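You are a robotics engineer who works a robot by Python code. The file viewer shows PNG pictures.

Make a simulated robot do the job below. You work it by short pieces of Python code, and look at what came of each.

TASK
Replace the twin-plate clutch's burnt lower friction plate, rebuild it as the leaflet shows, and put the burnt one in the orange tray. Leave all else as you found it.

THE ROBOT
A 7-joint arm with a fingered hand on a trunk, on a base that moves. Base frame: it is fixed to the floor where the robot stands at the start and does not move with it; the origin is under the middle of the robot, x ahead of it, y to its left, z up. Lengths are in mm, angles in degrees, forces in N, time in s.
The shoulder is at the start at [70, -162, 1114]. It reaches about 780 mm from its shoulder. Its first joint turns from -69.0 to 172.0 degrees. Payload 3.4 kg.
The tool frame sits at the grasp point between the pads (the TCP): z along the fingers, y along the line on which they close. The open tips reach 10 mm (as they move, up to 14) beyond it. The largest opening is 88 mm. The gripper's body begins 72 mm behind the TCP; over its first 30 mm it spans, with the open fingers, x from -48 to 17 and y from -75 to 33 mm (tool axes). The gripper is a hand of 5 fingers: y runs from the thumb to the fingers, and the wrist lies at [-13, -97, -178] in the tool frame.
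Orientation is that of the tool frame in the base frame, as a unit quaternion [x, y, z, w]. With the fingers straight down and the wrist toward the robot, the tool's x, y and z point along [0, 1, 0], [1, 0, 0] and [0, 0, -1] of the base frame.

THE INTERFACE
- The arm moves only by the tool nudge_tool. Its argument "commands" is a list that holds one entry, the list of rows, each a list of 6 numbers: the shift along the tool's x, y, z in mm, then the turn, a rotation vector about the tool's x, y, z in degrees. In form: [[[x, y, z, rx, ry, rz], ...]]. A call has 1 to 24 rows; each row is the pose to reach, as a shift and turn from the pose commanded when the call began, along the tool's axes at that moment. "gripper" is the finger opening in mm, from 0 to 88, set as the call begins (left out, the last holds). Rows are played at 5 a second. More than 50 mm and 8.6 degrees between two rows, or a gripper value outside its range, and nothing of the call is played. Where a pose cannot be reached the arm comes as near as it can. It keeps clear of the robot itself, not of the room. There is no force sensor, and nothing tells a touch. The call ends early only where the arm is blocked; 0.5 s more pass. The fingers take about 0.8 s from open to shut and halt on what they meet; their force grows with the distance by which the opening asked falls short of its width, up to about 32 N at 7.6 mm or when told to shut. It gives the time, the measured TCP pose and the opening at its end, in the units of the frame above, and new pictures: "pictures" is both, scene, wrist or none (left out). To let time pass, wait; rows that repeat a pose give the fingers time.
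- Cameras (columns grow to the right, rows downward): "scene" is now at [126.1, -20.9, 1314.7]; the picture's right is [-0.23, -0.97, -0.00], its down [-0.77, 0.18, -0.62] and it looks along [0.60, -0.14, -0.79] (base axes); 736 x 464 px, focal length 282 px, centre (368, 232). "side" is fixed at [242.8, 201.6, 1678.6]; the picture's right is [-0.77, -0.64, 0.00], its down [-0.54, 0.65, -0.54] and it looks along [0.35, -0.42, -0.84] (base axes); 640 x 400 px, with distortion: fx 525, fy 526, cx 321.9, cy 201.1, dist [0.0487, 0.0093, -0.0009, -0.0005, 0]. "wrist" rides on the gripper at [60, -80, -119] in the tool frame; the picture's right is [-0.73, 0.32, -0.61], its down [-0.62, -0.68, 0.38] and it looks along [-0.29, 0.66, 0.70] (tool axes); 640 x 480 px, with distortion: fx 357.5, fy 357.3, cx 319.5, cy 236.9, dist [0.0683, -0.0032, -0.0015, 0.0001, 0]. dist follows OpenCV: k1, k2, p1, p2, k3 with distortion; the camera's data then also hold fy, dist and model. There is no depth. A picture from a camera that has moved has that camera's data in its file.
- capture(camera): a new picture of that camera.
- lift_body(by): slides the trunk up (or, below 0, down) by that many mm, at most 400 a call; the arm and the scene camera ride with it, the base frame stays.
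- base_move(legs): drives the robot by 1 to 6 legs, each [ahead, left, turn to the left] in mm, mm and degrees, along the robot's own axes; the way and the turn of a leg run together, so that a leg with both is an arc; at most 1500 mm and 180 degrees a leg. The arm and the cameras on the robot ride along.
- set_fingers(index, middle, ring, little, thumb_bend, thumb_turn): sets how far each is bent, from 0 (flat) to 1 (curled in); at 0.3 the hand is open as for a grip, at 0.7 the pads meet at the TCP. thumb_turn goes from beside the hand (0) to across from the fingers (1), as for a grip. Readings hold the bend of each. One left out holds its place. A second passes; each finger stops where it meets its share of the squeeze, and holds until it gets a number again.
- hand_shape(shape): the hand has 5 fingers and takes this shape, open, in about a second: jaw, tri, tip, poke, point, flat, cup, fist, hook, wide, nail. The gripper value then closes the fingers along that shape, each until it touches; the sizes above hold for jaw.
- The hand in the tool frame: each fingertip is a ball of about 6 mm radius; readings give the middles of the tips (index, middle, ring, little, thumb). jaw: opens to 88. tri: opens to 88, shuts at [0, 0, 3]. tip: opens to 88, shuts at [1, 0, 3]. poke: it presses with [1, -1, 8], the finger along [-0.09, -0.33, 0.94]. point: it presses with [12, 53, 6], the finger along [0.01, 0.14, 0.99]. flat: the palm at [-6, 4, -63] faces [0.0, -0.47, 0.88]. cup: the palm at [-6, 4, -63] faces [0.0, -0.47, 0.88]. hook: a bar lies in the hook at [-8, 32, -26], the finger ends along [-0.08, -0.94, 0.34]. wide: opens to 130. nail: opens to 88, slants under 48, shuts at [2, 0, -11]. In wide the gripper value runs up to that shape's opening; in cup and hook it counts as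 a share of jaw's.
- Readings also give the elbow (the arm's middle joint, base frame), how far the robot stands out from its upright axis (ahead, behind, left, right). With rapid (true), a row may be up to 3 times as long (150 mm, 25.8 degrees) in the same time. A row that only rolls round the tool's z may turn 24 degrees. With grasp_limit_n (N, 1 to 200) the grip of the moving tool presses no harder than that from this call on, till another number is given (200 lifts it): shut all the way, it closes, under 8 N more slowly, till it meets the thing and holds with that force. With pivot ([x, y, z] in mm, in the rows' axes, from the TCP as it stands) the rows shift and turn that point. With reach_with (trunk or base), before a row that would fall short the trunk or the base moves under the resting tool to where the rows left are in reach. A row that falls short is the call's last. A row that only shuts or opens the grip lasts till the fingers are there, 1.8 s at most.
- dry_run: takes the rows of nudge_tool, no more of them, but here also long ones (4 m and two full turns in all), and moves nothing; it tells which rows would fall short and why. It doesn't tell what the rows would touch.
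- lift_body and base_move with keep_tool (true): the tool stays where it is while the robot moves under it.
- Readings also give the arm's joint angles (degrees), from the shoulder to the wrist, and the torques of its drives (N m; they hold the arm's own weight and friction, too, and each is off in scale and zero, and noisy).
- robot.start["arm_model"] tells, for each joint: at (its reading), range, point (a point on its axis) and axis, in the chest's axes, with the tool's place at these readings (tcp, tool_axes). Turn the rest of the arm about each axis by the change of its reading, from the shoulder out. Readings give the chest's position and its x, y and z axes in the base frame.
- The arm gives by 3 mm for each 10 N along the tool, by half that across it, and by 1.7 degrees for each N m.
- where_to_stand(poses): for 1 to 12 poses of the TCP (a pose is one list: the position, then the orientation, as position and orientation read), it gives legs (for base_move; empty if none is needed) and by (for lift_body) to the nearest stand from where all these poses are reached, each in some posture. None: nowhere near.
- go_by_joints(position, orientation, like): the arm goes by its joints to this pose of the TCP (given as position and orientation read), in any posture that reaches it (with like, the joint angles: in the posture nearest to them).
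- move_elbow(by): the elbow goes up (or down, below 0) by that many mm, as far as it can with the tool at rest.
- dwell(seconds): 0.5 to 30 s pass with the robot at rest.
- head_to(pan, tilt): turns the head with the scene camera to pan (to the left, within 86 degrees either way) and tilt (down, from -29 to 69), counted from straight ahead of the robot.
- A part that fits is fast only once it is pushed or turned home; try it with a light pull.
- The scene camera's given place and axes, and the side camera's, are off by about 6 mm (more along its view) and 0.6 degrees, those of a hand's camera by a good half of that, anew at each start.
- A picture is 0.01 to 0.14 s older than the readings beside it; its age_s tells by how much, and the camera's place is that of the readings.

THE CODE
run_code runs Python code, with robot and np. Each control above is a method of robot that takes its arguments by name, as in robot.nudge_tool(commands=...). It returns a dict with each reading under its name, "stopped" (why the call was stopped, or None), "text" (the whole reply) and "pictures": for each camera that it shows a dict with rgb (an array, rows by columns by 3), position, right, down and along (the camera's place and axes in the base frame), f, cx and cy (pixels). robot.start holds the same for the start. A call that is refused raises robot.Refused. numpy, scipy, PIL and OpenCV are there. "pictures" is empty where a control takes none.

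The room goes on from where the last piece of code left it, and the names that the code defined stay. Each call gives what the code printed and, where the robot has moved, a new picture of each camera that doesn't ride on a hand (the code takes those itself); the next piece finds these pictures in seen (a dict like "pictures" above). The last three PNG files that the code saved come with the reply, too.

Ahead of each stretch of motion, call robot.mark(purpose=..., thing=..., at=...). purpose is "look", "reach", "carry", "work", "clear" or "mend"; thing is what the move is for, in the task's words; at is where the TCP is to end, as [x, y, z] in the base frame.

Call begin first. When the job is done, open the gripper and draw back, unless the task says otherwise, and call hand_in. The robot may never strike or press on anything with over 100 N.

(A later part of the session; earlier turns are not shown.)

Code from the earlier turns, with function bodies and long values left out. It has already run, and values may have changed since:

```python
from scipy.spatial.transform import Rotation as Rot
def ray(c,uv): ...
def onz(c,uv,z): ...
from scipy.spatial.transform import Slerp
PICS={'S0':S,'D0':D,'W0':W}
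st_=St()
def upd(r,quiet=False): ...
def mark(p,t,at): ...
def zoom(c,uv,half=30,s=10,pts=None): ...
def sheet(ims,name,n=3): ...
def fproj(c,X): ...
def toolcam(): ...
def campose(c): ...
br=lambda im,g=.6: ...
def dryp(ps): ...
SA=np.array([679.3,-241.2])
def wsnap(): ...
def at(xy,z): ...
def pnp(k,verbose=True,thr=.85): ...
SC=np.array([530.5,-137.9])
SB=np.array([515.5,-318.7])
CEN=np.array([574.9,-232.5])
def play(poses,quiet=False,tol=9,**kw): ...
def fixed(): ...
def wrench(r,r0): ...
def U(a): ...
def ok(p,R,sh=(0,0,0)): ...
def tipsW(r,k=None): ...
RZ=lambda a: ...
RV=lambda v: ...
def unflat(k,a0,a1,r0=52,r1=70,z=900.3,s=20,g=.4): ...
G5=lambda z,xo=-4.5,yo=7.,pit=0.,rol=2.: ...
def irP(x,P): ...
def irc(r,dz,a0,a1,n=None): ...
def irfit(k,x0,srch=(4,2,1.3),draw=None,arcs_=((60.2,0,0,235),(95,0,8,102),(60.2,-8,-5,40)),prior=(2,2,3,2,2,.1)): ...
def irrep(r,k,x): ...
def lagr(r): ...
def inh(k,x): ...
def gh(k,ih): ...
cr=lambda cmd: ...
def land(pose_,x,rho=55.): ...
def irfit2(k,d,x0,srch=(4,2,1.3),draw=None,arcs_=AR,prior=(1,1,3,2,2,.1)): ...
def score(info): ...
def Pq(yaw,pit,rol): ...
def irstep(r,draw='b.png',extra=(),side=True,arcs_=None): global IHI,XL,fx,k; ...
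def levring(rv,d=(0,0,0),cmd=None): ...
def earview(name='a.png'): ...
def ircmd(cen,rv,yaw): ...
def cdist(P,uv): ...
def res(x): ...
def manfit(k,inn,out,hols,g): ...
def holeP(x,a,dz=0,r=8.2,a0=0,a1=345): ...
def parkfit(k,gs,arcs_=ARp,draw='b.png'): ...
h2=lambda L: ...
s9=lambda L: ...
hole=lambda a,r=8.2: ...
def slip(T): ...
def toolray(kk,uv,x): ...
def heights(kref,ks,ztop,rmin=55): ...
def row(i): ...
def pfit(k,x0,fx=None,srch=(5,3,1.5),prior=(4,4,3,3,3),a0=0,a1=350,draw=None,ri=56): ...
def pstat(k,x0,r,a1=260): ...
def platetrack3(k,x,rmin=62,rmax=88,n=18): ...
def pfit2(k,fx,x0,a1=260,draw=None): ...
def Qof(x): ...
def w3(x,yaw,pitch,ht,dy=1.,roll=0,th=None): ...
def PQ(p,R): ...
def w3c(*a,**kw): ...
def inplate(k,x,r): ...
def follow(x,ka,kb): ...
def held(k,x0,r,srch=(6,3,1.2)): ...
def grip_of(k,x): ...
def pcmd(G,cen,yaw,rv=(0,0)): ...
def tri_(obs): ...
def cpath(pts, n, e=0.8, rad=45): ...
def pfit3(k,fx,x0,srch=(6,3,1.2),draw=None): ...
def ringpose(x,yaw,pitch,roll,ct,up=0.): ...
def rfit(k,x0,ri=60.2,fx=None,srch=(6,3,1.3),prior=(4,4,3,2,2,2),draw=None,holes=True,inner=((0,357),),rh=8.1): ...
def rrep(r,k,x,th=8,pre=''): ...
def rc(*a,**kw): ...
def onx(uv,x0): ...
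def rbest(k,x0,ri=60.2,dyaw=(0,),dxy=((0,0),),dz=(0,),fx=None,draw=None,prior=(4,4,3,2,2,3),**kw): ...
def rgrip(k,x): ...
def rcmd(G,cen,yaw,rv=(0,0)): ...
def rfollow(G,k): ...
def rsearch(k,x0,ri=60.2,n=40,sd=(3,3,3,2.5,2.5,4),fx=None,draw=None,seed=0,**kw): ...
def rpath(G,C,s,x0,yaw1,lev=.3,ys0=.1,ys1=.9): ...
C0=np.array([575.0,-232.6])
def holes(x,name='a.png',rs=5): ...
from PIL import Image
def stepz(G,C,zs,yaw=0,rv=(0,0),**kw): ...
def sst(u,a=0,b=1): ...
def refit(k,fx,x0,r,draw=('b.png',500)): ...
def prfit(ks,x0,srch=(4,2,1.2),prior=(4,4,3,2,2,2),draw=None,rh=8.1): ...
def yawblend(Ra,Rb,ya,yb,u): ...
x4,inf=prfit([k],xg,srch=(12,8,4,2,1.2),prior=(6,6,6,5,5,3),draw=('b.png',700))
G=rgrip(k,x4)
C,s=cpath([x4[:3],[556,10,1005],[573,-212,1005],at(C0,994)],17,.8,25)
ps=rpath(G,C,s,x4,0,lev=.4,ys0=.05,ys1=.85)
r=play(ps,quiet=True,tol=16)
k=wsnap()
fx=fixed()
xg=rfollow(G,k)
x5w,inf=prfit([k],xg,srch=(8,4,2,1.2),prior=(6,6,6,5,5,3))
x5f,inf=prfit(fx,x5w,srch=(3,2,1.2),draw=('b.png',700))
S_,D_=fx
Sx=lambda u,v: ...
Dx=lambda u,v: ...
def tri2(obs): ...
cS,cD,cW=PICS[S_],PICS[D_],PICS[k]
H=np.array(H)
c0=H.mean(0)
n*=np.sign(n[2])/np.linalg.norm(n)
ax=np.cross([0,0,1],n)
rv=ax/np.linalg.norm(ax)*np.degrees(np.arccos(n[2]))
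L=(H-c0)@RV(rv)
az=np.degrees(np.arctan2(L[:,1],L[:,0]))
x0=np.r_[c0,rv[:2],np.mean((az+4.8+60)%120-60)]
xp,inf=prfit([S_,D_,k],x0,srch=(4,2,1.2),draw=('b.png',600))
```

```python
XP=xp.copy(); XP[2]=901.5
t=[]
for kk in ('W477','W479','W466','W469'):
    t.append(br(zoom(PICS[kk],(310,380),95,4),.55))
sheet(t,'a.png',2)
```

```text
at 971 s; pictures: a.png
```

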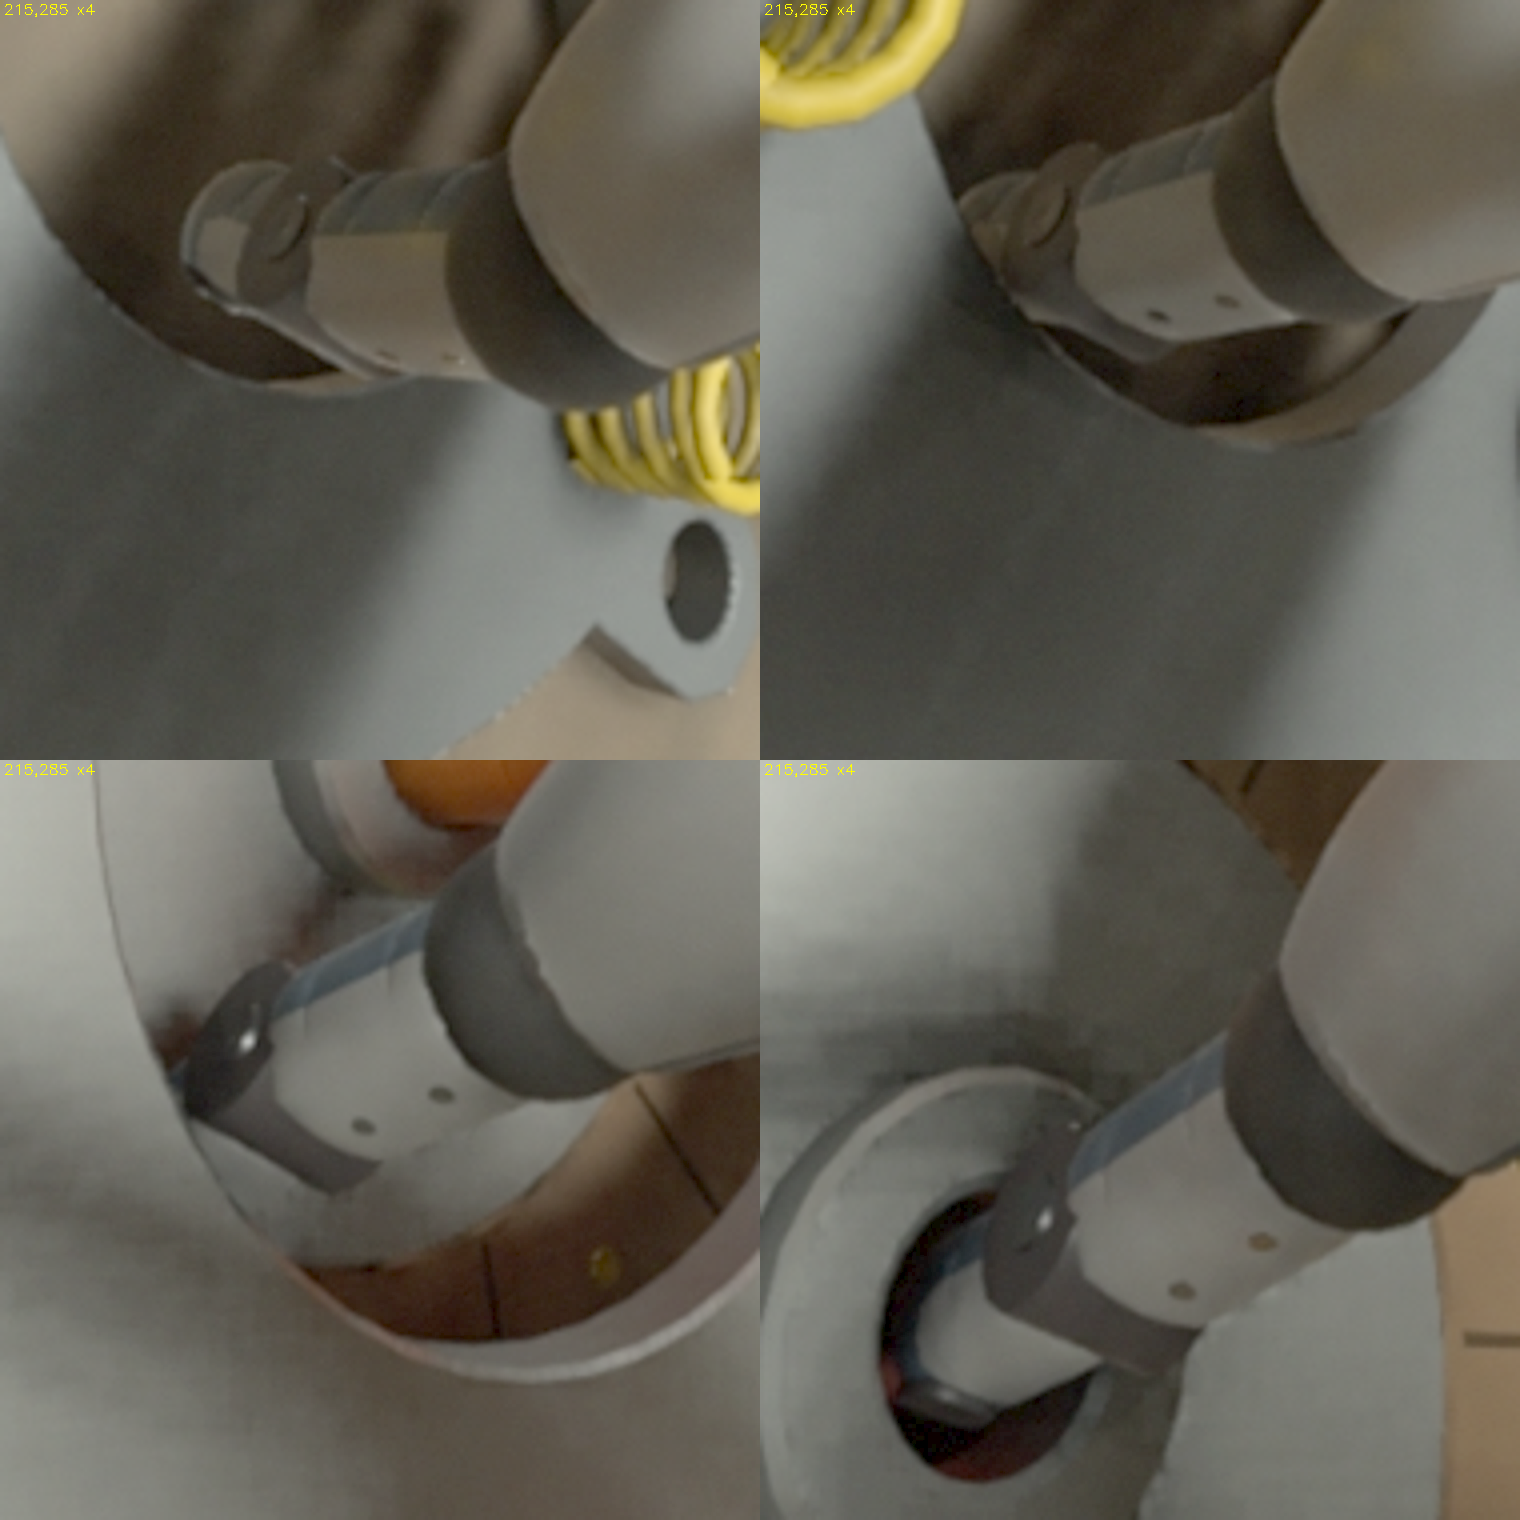

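```python
tc=toolcam()
for nm,uv,tip in (('W477',(285.75,342),(7.6,-23.8,2.9)),('W479',(287.5,338.75),(6.8,-24.7,5.4)),('W466',(277,355),(9.2,-42.5,3)),('W469',(286.25,400),(-.3,-51.2,1.8))):
    v=ray(tc,np.array(uv)); out=[]
    for dx in (6,8):
        xx=.75*tip[0]+dx; P=tc['position']+v*(xx-tc['position'][0])/v[0]; out.append(P.round(1).tolist()+[round(float(np.linalg.norm((P-tip)[1:])),1)])
    print(nm,tip,out)
CT=(-4,15.5,-20)
ent=np.array([(6,54.5,0),(-9,55,2),(-24,51,0),(-45,63,-31),(11,-19,2.)]); fin=np.array([(6,68,-9),(-11,70,-1),(-25,62,-5),(-45,63,-31),(9,-28,5.)])
S3=np.array([523,-105.4,869.3])
def clr(W):
    d=np.linalg.norm(W[:,:2]-CEN[:2],axis=1)
    fw=np.minimum(np.hypot(np.maximum(d-126.5,0),np.maximum(W[:,2]-894.6,0)),np.hypot(np.maximum(d-132,0),np.maximum(W[:,2]-890,0)))-6
    return 'fw',fw.round().tolist(),'stud',(np.linalg.norm(W[:,:2]-SC[:2],axis=1)-13).round().min(),'tab',(W[:,2]-856.3).round().min(),'S3',(np.linalg.norm(W-S3,axis=1)-24).round().min()
dP=np.zeros(3); dR=np.eye(3)
for yw in (15,22,30,38,45):
    p_,R_=rc(XP,yw,10,-9,CT)
    print(yw,p_.round(),clr(ent@R_.T+p_),clr(fin@R_.T+p_),ok(p_,R_),ok(*rc(XP,yw,10,-9,CT,up=50)),'cam',(p_+R_@[60,-80,-119]).round())
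```

```text
W477 (7.6, -23.8, 2.9) [[11.7, -28.2, -10.1, 13.8], [13.7, -30.3, -14.4, 18.5]]
W479 (6.8, -24.7, 5.4) [[11.1, -26.3, -9.1, 14.6], [13.1, -28.4, -13.4, 19.1]]
W466 (9.2, -42.5, 3) [[12.9, -34.0, -10.5, 16.0], [14.9, -36.0, -14.9, 19.1]]
W469 (-0.3, -51.2, 1.8) [[5.8, -46.2, -15.4, 17.9], [7.8, -47.5, -19.0, 21.2]]
15 [ 501. -111.  885.] ('fw', [0.0, -6.0, -6.0, 25.0, 20.0], 'stud', np.float64(19.0), 'tab', np.float64(17.0), 'S3', np.float64(8.0)) ('fw', [7.0, -6.0, -6.0, 25.0, 21.0], 'stud', np.float64(30.0), 'tab', np.float64(22.0), 'S3', np.float64(23.0)) . . cam [412.  -9. 961.]
22 [ 502. -113.  886.] ('fw', [4.0, -6.0, -6.0, 23.0, 16.0], 'stud', np.float64(22.0), 'tab', np.float64(15.0), 'S3', np.float64(7.0)) ('fw', [12.0, -6.0, -6.0, 23.0, 16.0], 'stud', np.float64(34.0), 'tab', np.float64(20.0), 'S3', np.float64(23.0)) . . cam [406. -20. 966.]
30 [ 503. -115.  887.] ('fw', [8.0, -4.0, -6.0, 20.0, 12.0], 'stud', np.float64(26.0), 'tab', np.float64(13.0), 'S3', np.float64(6.0)) ('fw', [17.0, 1.0, -6.0, 20.0, 11.0], 'stud', np.float64(38.0), 'tab', np.float64(17.0), 'S3', np.float64(22.0)) . . cam [400. -33. 971.]
38 [ 504. -117.  889.] ('fw', [12.0, 0.0, -6.0, 19.0, 7.0], 'stud', np.float64(30.0), 'tab', np.float64(12.0), 'S3', np.float64(5.0)) ('fw', [22.0, 7.0, -3.0, 19.0, 5.0], 'stud', np.float64(42.0), 'tab', np.float64(14.0), 'S3', np.float64(21.0)) . . cam [397. -47. 977.]
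45 [ 506. -118.  889.] ('fw', [15.0, 4.0, -6.0, 21.0, 3.0], 'stud', np.float64(33.0), 'tab', np.float64(10.0), 'S3', np.float64(5.0)) ('fw', [26.0, 12.0, 2.0, 21.0, 0.0], 'stud', np.float64(38.0), 'tab', np.float64(12.0), 'S3', np.float64(21.0)) . . cam [396. -60. 982.]
at 971 s; pictures: scene, side
```

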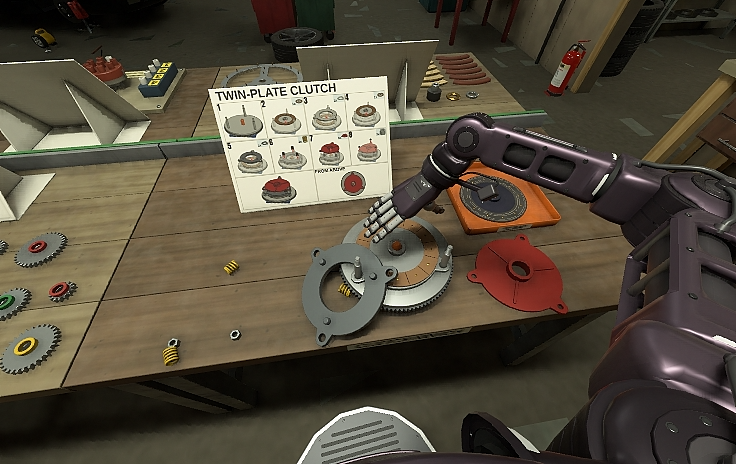

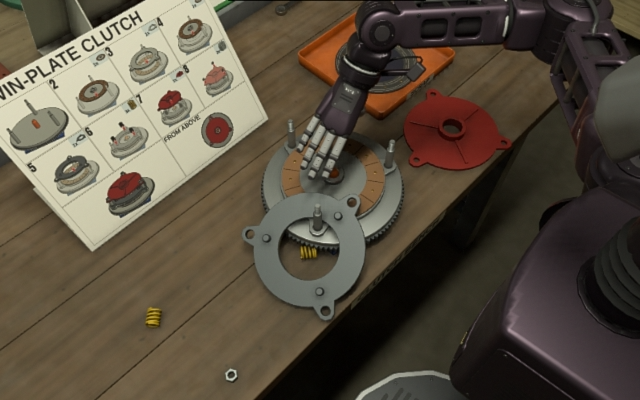

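```python
ent=np.array([(6,57,-1),(-10,58.5,1.5),(-24,55,-1.5),(-45,63,-31),(10,-15,1.5)]); fin=np.array([(6,68,-9),(-11,70,-1),(-25,62,-5),(-45,63,-31),(9,-28,5.)])
uC=(SC[:2]-CEN[:2])/105; vC=np.array([-uC[1],uC[0]])
def clr(W):
    d=np.linalg.norm(W[:,:2]-CEN[:2],axis=1)
    fw=np.minimum(np.hypot(np.maximum(d-126.5,0),np.maximum(W[:,2]-894.6,0)),np.hypot(np.maximum(d-132,0),np.maximum(W[:,2]-890,0)))-6
    a=(W[:,:2]-CEN[:2])@uC; b=np.abs((W[:,:2]-CEN[:2])@vC); ear=np.sqrt(np.maximum(a-120,0)**2+np.maximum(b-(11+np.clip(118-a,0,25)*.3),0)**2+np.maximum(W[:,2]-906.7,0)**2)-6
    return 'fw %s ear %.0f stud %.0f tab %.0f S3 %.0f'%(fw[[0,1,2,4]].round().astype(int).tolist(),ear.min(),(np.linalg.norm(W[:,:2]-SC[:2],axis=1)-13).min(),(W[:,2]-856.3).min(),(np.linalg.norm(W-S3,axis=1)-24).min())
for CT in ((-4,17,-20),(-4,17,-17)):
  for yw in (45,52,60,68,76,84,92):
    p_,R_=rc(XP,yw,10,-10,CT)
    print(yw,clr(ent@R_.T+p_),'|',clr(fin@R_.T+p_),ok(p_,R_),ok(*rc(XP,yw,10,-10,CT,up=50)))
```

```text
45 fw [15, 4, -4, 2] ear 21 stud 32 tab 11 S3 6 | fw [25, 11, 1, 0] ear 29 stud 39 tab 13 S3 19 . .
52 fw [18, 8, 0, -2] ear 18 stud 29 tab 9 S3 5 | fw [29, 16, 6, -2] ear 27 stud 35 tab 11 S3 19 . .
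60 fw [21, 12, 6, -3] ear 15 stud 25 tab 8 S3 5 | fw [32, 21, 12, -4] ear 24 stud 30 tab 9 S3 18 . .
68 fw [23, 16, 10, -6] ear 12 stud 21 tab 7 S3 5 | fw [35, 25, 17, -2] ear 19 stud 26 tab 7 S3 18 . .
76 fw [25, 19, 15, -4] ear 9 stud 17 tab 6 S3 5 | fw [38, 29, 22, 0] ear 13 stud 20 tab 5 S3 18 . .
84 fw [27, 22, 19, -3] ear 5 stud 12 tab 5 S3 5 | fw [40, 33, 27, 2] ear 7 stud 15 tab 3 S3 18 . .
92 fw [28, 25, 23, -1] ear -0 stud 7 tab 5 S3 6 | fw [41, 35, 30, 3] ear -0 stud 10 tab 2 S3 19 . .
45 fw [17, 6, -2, 3] ear 21 stud 33 tab 13 S3 7 | fw [27, 13, 3, 2] ear 29 stud 39 tab 15 S3 20 . .
52 fw [20, 10, 2, 0] ear 18 stud 30 tab 12 S3 7 | fw [31, 17, 8, 1] ear 26 stud 35 tab 13 S3 20 . .
60 fw [23, 14, 7, -1] ear 15 stud 26 tab 10 S3 6 | fw [34, 22, 14, -1] ear 23 stud 31 tab 11 S3 20 . .
68 fw [25, 18, 12, -3] ear 12 stud 22 tab 9 S3 6 | fw [37, 27, 19, 1] ear 19 stud 26 tab 10 S3 20 . .
76 fw [27, 21, 17, -2] ear 9 stud 18 tab 8 S3 6 | fw [40, 31, 24, 3] ear 13 stud 21 tab 7 S3 20 . .
84 fw [29, 24, 21, 0] ear 5 stud 13 tab 8 S3 7 | fw [42, 34, 28, 4] ear 7 stud 15 tab 6 S3 20 . .
92 fw [30, 27, 25, 1] ear 1 stud 8 tab 8 S3 7 | fw [43, 37, 32, 6] ear 1 stud 10 tab 4 S3 20 . .
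at 971 s; pictures: scene, side
```

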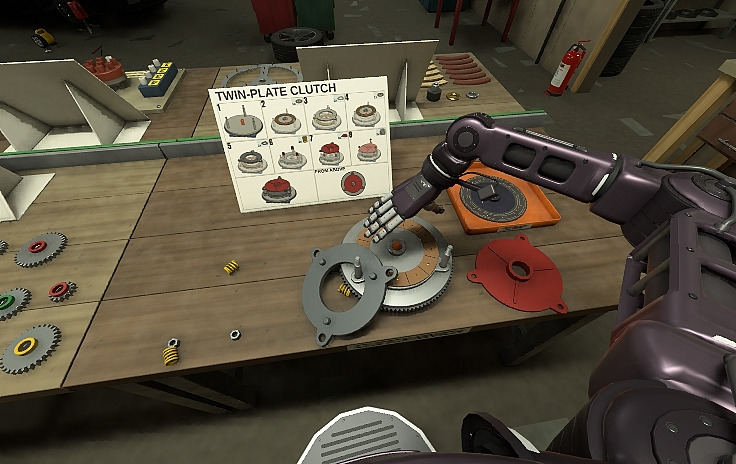

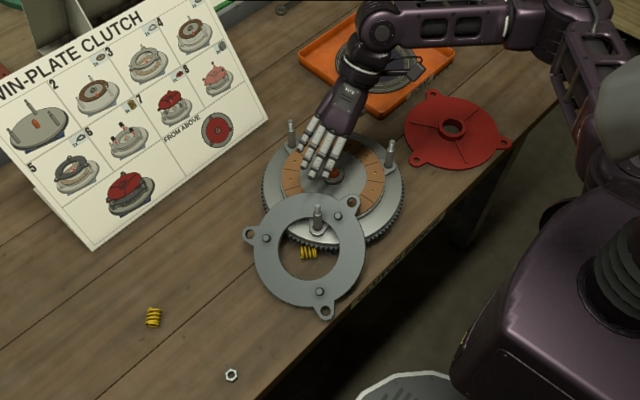

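```python
YP=48; CT=(-6,17,-18.5)
pg,Rg=rc(XP,YP,10,-10,CT); print(clr(ent@Rg.T+pg),'|',clr(fin@Rg.T+pg))
print('stud in tool',[(Rg.T@(at(SC,z)-pg)).round().tolist() for z in (915,945,975.5)])
tg=rc(XP,YP,10,-10,CT,up=48); p0=st_.cmd[0]
C,s=cpath([p0,[556,-200,1012],rc(XP,YP,10,-10,CT,up=125)[0],tg[0]],16,.7,45)
sl=Slerp([0,1],Rot.from_matrix([st_.cmd[1],tg[1]]))
ps=[(c_,sl(sst(u,0,.85)).as_matrix()) for c_,u in zip(C,s)]
F=np.array(st_.r['fingertips'])
def studclr(W): return min(np.hypot(np.linalg.norm(W[:,:2]-s_[:2],axis=1),np.maximum(W[:,2]-975.5,0)).min() for s_ in (SA,SB,SC))-13
print([int(studclr(F@R_.T+p_)) for p_,R_ in ps],[int((((F@R_.T+p_)-XP[:3])@Qof(XP)[:,2]).min()) for p_,R_ in ps])
print(max(np.degrees(Rot.from_matrix(a[1].T@b[1]).magnitude()) for a,b in zip(ps[:-1],ps[1:])))
Gt=dict(ct=np.array(CT,float),Rt=Rg.T@Qof(XP)@RZ(XP[5]),dP=np.zeros(3),dR=np.eye(3))
print(dryp(ps+[(pg,Rg),rcmd(Gt,[520,-108,950],28,XP[3:5]*.3),rcmd(Gt,[550,-178,1000],10),rcmd(Gt,at(C0,1005),0),rcmd(Gt,at(C0,940),0)]).split('fingertips')[0])
```

```text
fw [19, 8, 0, 2] ear 21 stud 33 tab 10 S3 6 | fw [29, 15, 5, 0] ear 29 stud 39 tab 12 S3 20
stud in tool [[-41.0, -3.0, -4.0], [-56.0, -15.0, -27.0], [-71.0, -26.0, -51.0]]
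[28, 22, 18, 20, 28, 41, 56, 72, 71, 77, 84, 82, 76, 73, 71, 70] [0, 8, 19, 32, 46, 60, 73, 85, 97, 102, 98, 82, 66, 52, 41, 34]
8.686662108239673
every row is in reach
at 971 s; pictures: scene, side
```

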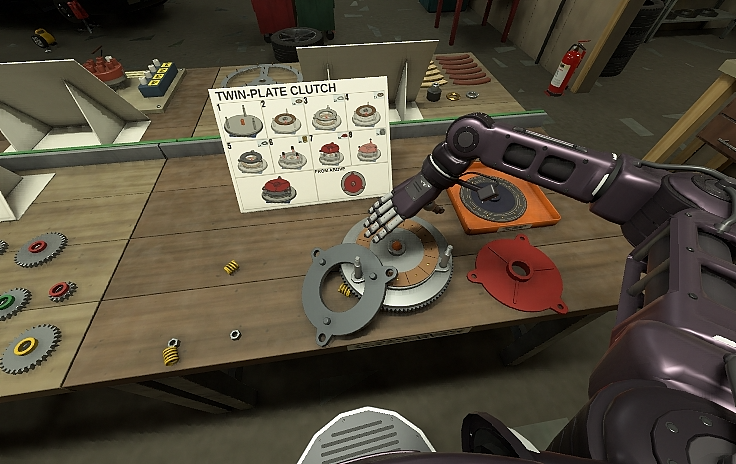

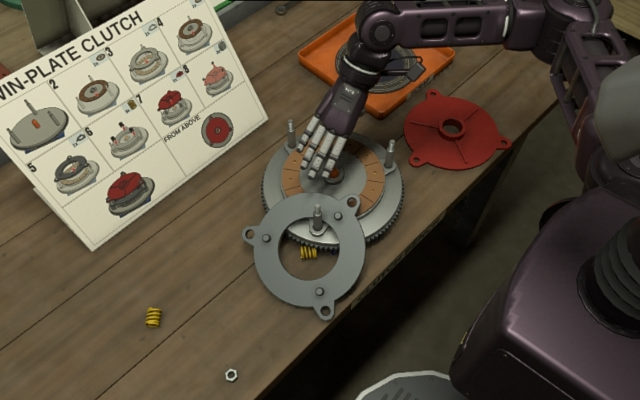

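```python
C,s=cpath([p0,[556,-200,1014],rc(XP,YP,10,-10,CT,up=125)[0],tg[0]],18,.7,45)
ps=[(c_,sl(sst(u,0,.88)).as_matrix()) for c_,u in zip(C,s)]
mark('mend','pressure ring',tg[0])
r=play(ps)
for i in range(2):
    r=upd(robot.set_fingers(index=.24,middle=.25,ring=.26,little=0.,thumb_bend=.62,thumb_turn=.91),True); print(r['bend'],r['fingertips'])
    if r['fingertips'][4][1]>-30: break
rb=r; k=wsnap(); pnp(k); fx=fixed()
xw,inf=prfit([k],XP,srch=(8,4,2,1.2),draw=('b.png',900)); print(xw,inf); rrep(r,k,xw,12)
p,R=campose(PICS[k]); print(p-st_.cmd[0],np.degrees(Rot.from_matrix(R@st_.cmd[1].T).as_rotvec()))
```

```text
t=974.6 p [498.5 -98.8 936.6] yaw 41.9 z-ax [  6.51 -35.38] gap 132.6 q [104.5, 6.0, -129.9, 126.0, 55.4, -74.4, 71.3]  
   err [-0.16 -0.29  2.47] [0.1  0.39 0.28]
[0.24, 0.25, 0.26, 0.0, 0.33, 0.94] [[6.4, 55.3, -1.0], [-9.0, 56.7, 1.7], [-23.9, 55.6, -2.3], [-45.4, 64.2, -30.7], [10.0, -26.5, 5.2]]
W483 n 15 med 0.21 sg [0.51 0.5  0.34] tcp [498.32 -99.34 935.19] -cmd [-0.34 -0.83  1.06] rot [0.05 0.48 0.29]
[519.42 -99.57 900.15 -24.44  -7.01  28.61] 66:0.25 34:0.21 24:0.44 2:0.16 0 17:0.28 0
 W483 [519.4 -99.6 900.1 -24.4  -7.   28.6] ct [ 2.  28.  29.8] n [ -9.1 -10.3] relyaw -13.3 
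     below bottom [-36.3 -35.8 -42.3 -44.4] rho [33.5 34.1 39.3 50.9] az [ 23.  -4. -24. 173.] tips [[6.4, 55.3, -1.0], [-9.0, 56.7, 1.7], [-23.9, 55.6, -2.3], [10.0, -26.5, 5.2]] t 975.9
[-0.34 -0.83  1.06] [0.05 0.48 0.29]
at 976 s; pictures: scene, side, b.png
```

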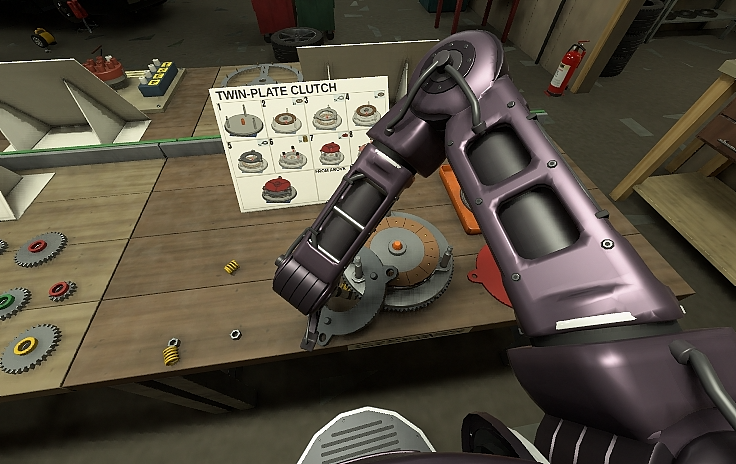

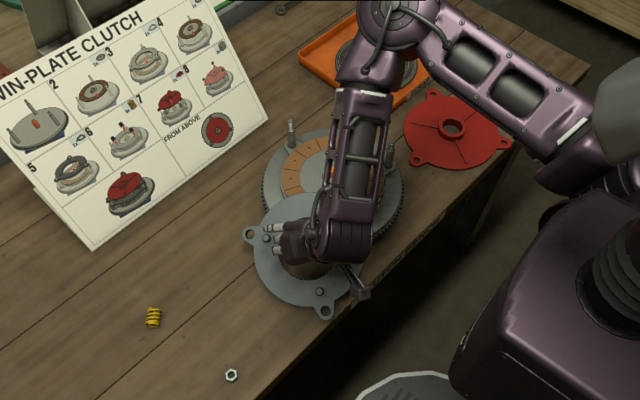

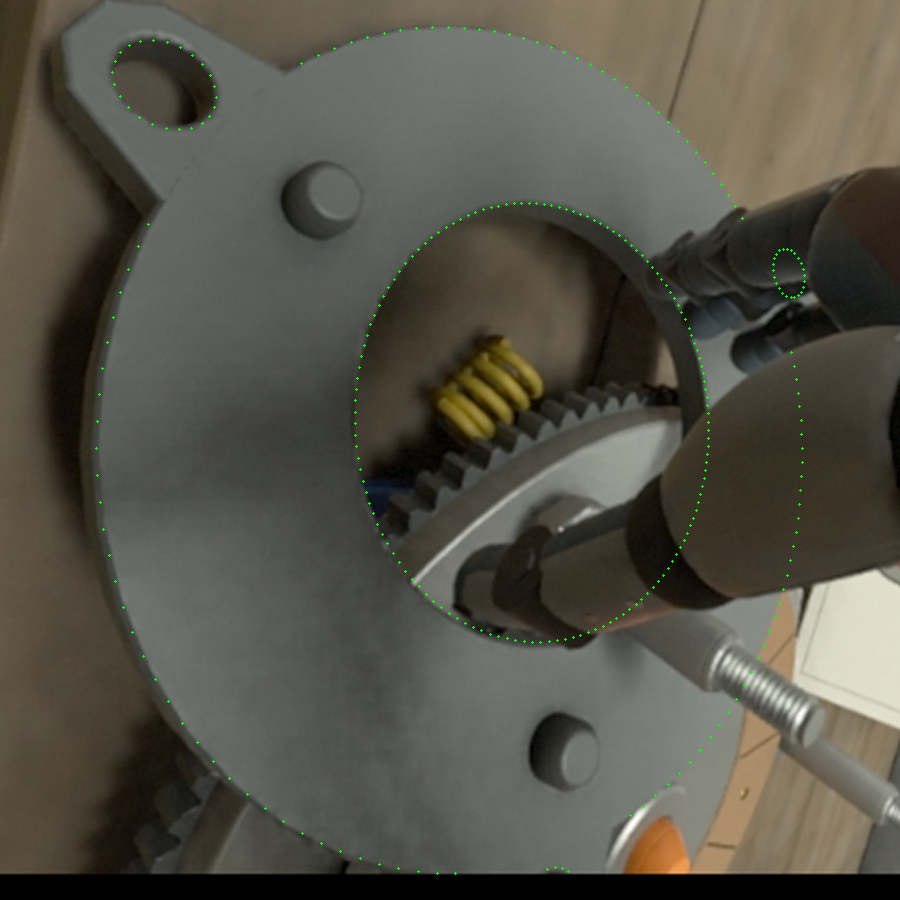

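```python
XP=xw.copy(); dP=p-st_.cmd[0]; dR=R@st_.cmd[1].T
mark('mend','pressure ring',rc(XP,YP,10,-10,CT)[0])
r=play([rc(XP,YP,10,-10,CT,up=h) for h in (43,35,28,23)],quiet=True); print(r['fingertips'])
if r['fingertips'][4][1]>-19:
    r=play([rc(XP,YP,10,-10,CT,up=h) for h in (18,12,7,3,1)],quiet=True)
k=wsnap(); x1,inf=prfit([k],XP,srch=(6,3,1.2),draw=('b.png',900)); print(inf,r['bend']); rrep(r,k,x1,12); print(wrench(r,rb)[0].round(1)); print(clr(tipsW(r,k)))
p,R=campose(PICS[k]); print(p-st_.cmd[0],np.degrees(Rot.from_matrix(R@st_.cmd[1].T).as_rotvec()))
```

```text
[[6.4, 55.3, -1.0], [-9.0, 56.7, 1.7], [-23.9, 55.6, -2.3], [-45.4, 64.2, -30.7], [10.0, -16.2, 2.5]]
47:0.28 34:0.22 5:1.06 9:0.38 0 9:0.43 0 [0.24, 0.25, 0.26, 0.0, 0.62, 0.93]
 W484 [519.8 -99.8 900.4 -24.3  -7.3  28.5] ct [ -5.9  16.9 -18. ] n [ -9.6 -10.4] relyaw -12.5 
     below bottom [13.5 13.7  7.2  4.5] rho [35.6 36.3 41.2 38.7] az [ 22.  -3. -23. 168.] tips [[6.4, 55.3, -1.0], [-9.0, 56.7, 1.7], [-23.9, 55.6, -2.3], [10.0, -16.2, 2.5]] t 978.6
[-1.7  0.5  0.4 -0.2 -0.3 -0. ]
fw [17, 7, 0, 1] ear 20 stud 32 tab 10 S3 6
[ 0.08 -0.99  0.87] [ 0.05  0.44 -0.17]
at 979 s; pictures: scene, side, b.png
```

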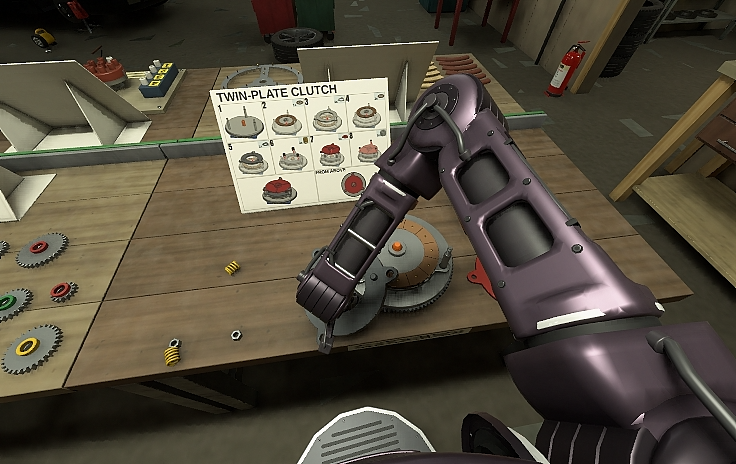

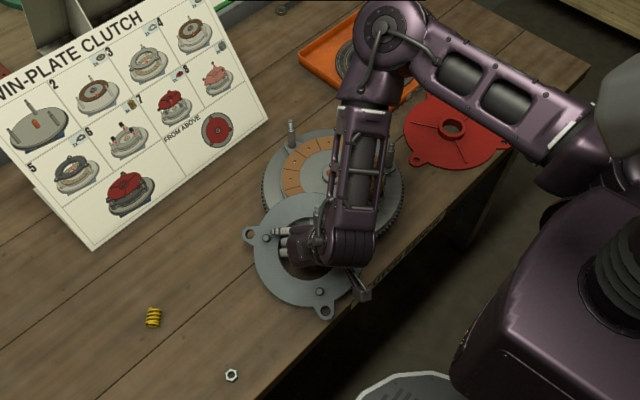

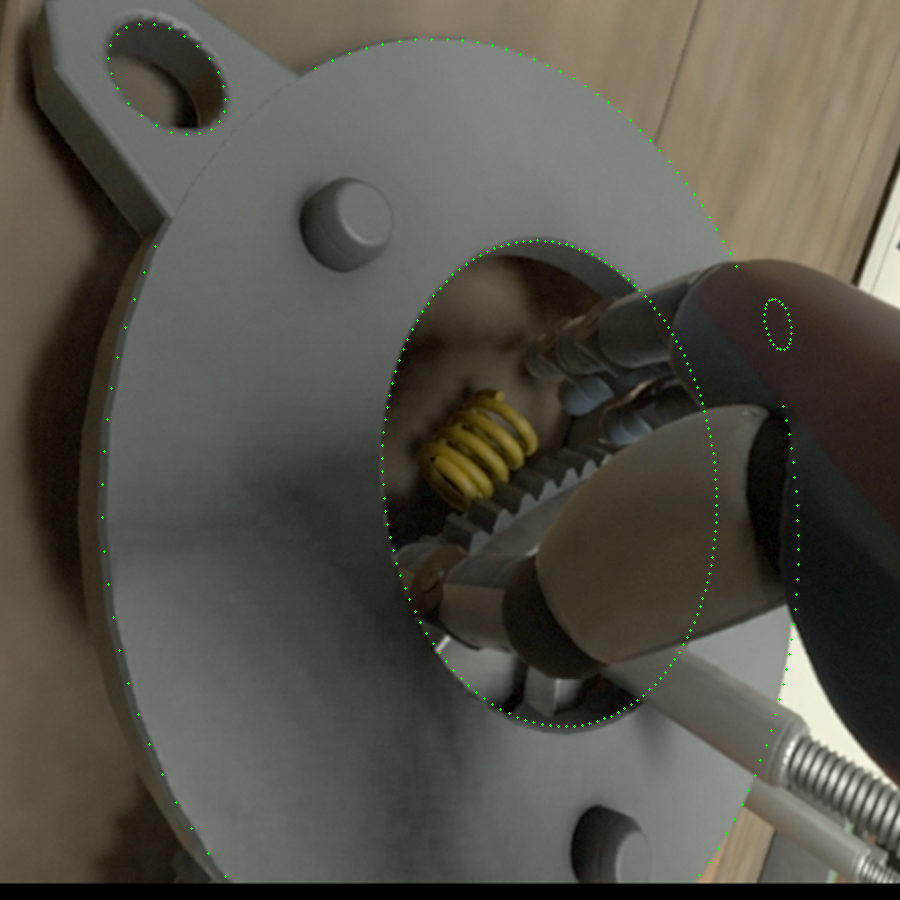

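```python
r=play([rc(XP,YP,9.3,-10,CT,up=-1)],quiet=True); rb=r
r=upd(robot.set_fingers(index=0.02,middle=0.,ring=0.,thumb_bend=0.,thumb_turn=.9),True)
k=wsnap(); x2,inf=prfit([k],x1,srch=(12,8,4,2,1.2),prior=(6,6,6,4,4,4),draw=('b.png',900)); print(inf,r['bend']); rrep(r,k,x2,12); print(wrench(r,rb)[0].round(1)); print(clr(tipsW(r,k)))
p,R=campose(PICS[k]); print(p-st_.cmd[0],np.degrees(Rot.from_matrix(R@st_.cmd[1].T).as_rotvec()))
```

```text
50:0.35 35:0.26 6:0.41 7:0.58 0 8:0.27 0 [0.1, 0.17, 0.19, 0.0, 0.32, 0.86]
 W485 [519.8 -96.5 900.4 -23.5  -7.7  32. ] ct [ -4.3  17.  -20.3] n [ -9.9 -10.2] relyaw -10.2 
     below bottom [ 9.5 16.4  9.4  7.5] rho [51.9 47.4 47.3 51.6] az [ 18.  -5. -22. 171.] tips [[7.7, 71.0, -10.2], [-9.8, 67.8, 0.6], [-23.9, 61.8, -3.0], [13.8, -28.5, 5.0]] t 980.6
[-1.9  3.9 -4.3  0.1 -0.2 -0.5]
fw [33, 15, 6, 1] ear 29 stud 39 tab 10 S3 22
[1.48 0.6  1.59] [0.2  0.56 0.67]
at 981 s; pictures: scene, side, b.png
```

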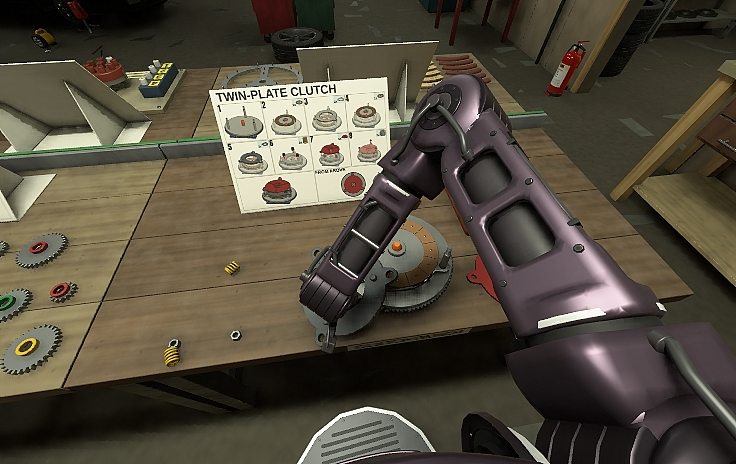

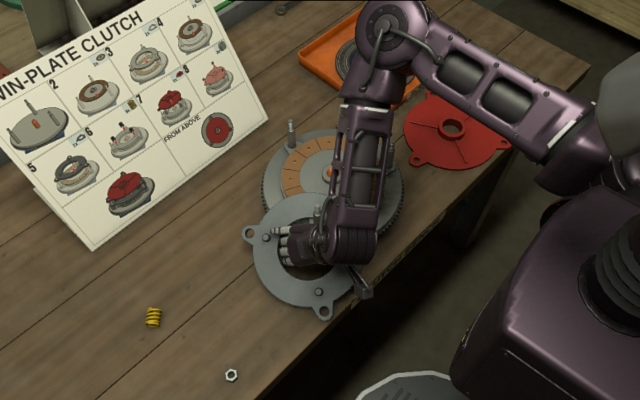

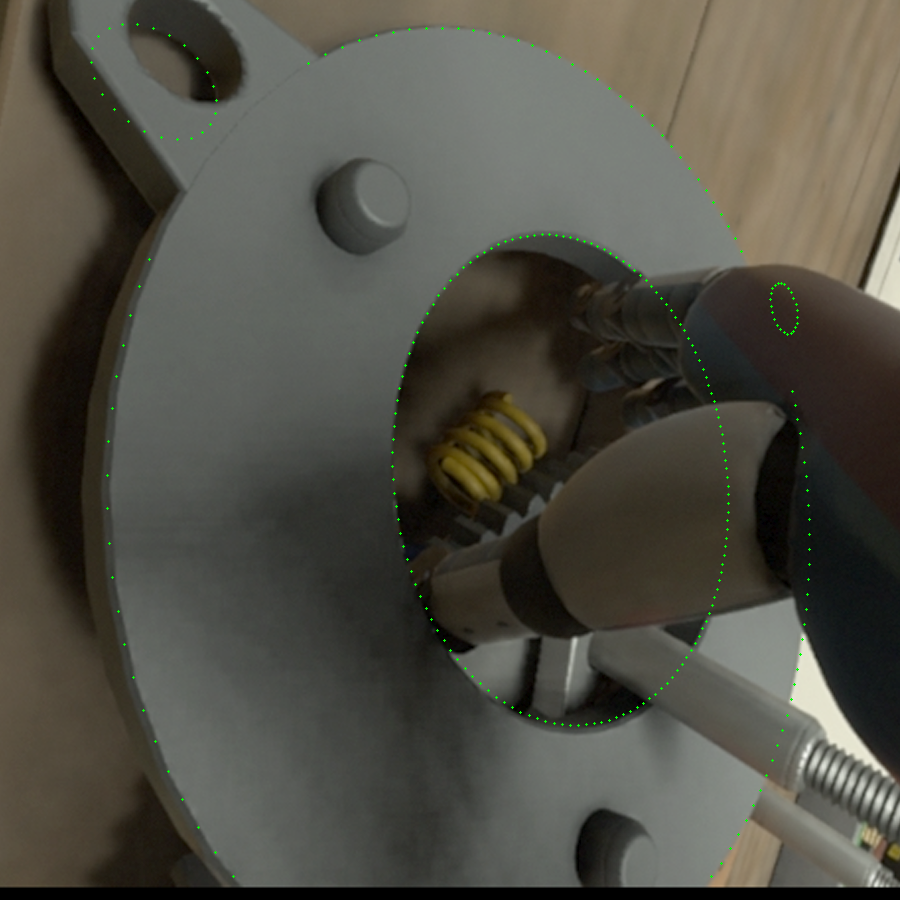

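```python
x2b=x2.copy(); x2b[5]=28.5; x2,inf=prfit([k],x2b,srch=(6,3,1.2),prior=(3,3,3,2,2,3)); print(x2,inf)
G=rgrip(k,x2); mark('mend','pressure ring',rcmd(G,at(C0,940),0)[0])
p0,R0=st_.cmd; u=np.r_[U(-72)[:2],0]
r=play([(p0+[0,0,h]+u*a,R0) for h,a in ((2,0),(5,.5),(9,1.5),(13,3),(17,5),(21,7),(24,8.5),(26,9))],quiet=True,tol=16)
k=wsnap(); fx=fixed(); xg=rfollow(G,k); print(xg)
x3,inf=prfit([k],xg,srch=(12,8,4,2,1.2),prior=(6,6,6,5,5,3),draw=('b.png',900)); print(inf,r['bend']); rrep(r,k,x3,12); print(wrench(r,rb)[0].round(1))
p,R=campose(PICS[k]); print(p-st_.cmd[0],np.degrees(Rot.from_matrix(R@st_.cmd[1].T).as_rotvec()))
```

```text
[519.7  -96.45 900.53 -23.53  -7.68  27.67] 43:0.34 34:0.24 6:0.60 8:0.25 0 12:0.62 0
[ 522.58 -105.99  925.14  -23.73   -7.32   27.08]
50:0.31 29:0.17 21:0.24 8:0.17 0 2:0.18 0 [0.08, 0.05, 0.1, 0.0, 0.36, 1.0]
 W486 [ 528.4 -104.5  919.4  -21.7  -16.6   27.1] ct [ -4.8  24.  -16.2] n [ -4.  -17.2] relyaw -14.4 
     below bottom [ 7.1 13.1  6.3 -5.7] rho [48.8 52.8 47.4 47.4] az [ 31.  14.  -6. 194.] tips [[13.1, 73.2, -12.9], [0.0, 81.7, -8.3], [-17.2, 73.0, -11.5], [-6.5, -19.2, 4.1]] t 982.8
[-0.2  0.5 14.8  0.  -0.7 -0. ]
[ 1.33 -0.27  0.27] [0.08 0.68 0.04]
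at 983 s; pictures: scene, side, b.png
```

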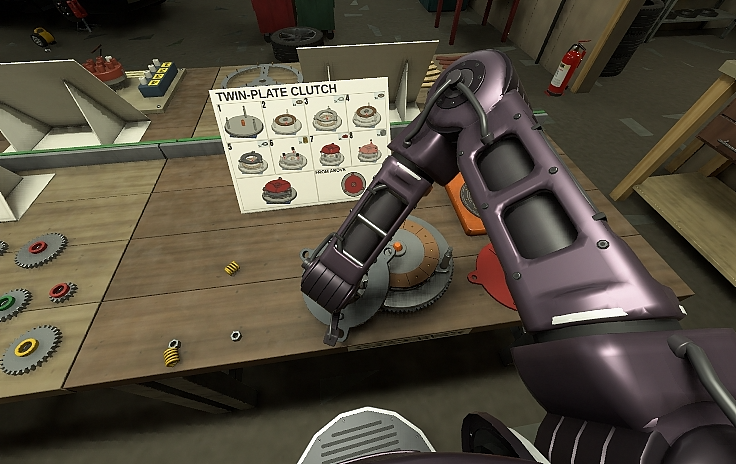

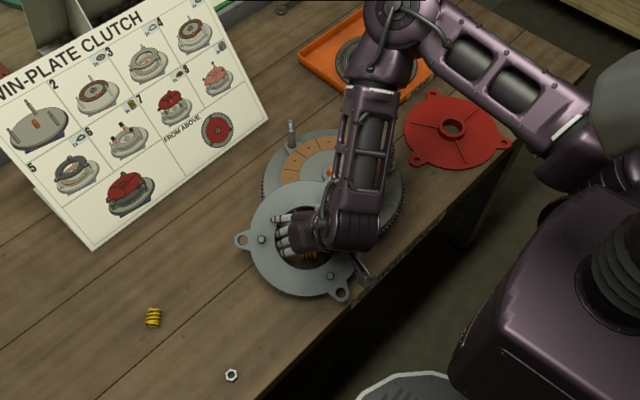

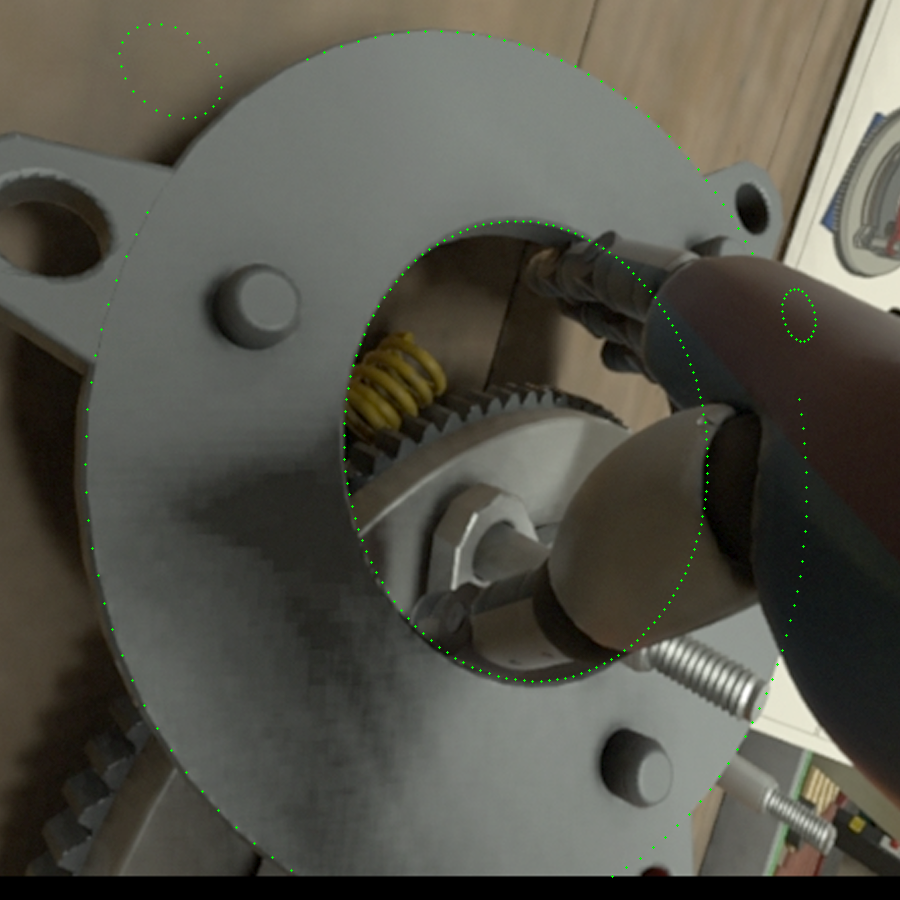

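```python
x3b=x3.copy(); x3b[5]=49; x3,inf=prfit([k],x3b,srch=(14,8,4,2,1.2),prior=(3,3,3,2,2,6)); print(inf); rrep(r,k,x3,12)
x3f,inf=prfit([k]+list(fx),x3,srch=(3,2,1.2),draw=('b.png',600)); print(x3f,inf)
Image.fromarray(br(zoom(PICS[k],(330,350),110,5),.55)).save('a.png')
print('stud in ring',[(Qof(x3).T@(at(SC,z)-x3[:3])).round().tolist() for z in (920,935,975.5)])
```

```text
49:0.28 36:0.19 17:0.39 6:0.11 11:0.51 9:0.56 0
 W486 [ 528.3 -104.6  919.4  -21.7  -16.6   46.5] ct [ -4.7  23.9 -16.2] n [ -4.  -17.2] relyaw 5.0 
     below bottom [ 7.1 13.1  6.3 -5.7] rho [48.9 52.8 47.5 47.3] az [ 31.  14.  -6. 194.] tips [[13.1, 73.2, -12.9], [0.0, 81.7, -8.3], [-17.2, 73.0, -11.5], [-6.5, -19.2, 4.1]] t 982.8
[ 527.19 -104.94  920.1   -21.57  -15.81   46.42] 44:0.21 25:0.46 6:0.55 6:0.15 14:0.26 21:0.43 2:0.33 72:0.49 31:0.35 33:0.21 13:0.53 22:0.35 22:0.39 20:0.37 120:0.22 36:0.26 15:0.28 29:0.57 24:0.35 24:0.30 7:0.68
stud in ring [[0.0, -31.0, -12.0], [5.0, -37.0, 1.0], [16.0, -51.0, 37.0]]
at 983 s; pictures: b.png, a.png
```

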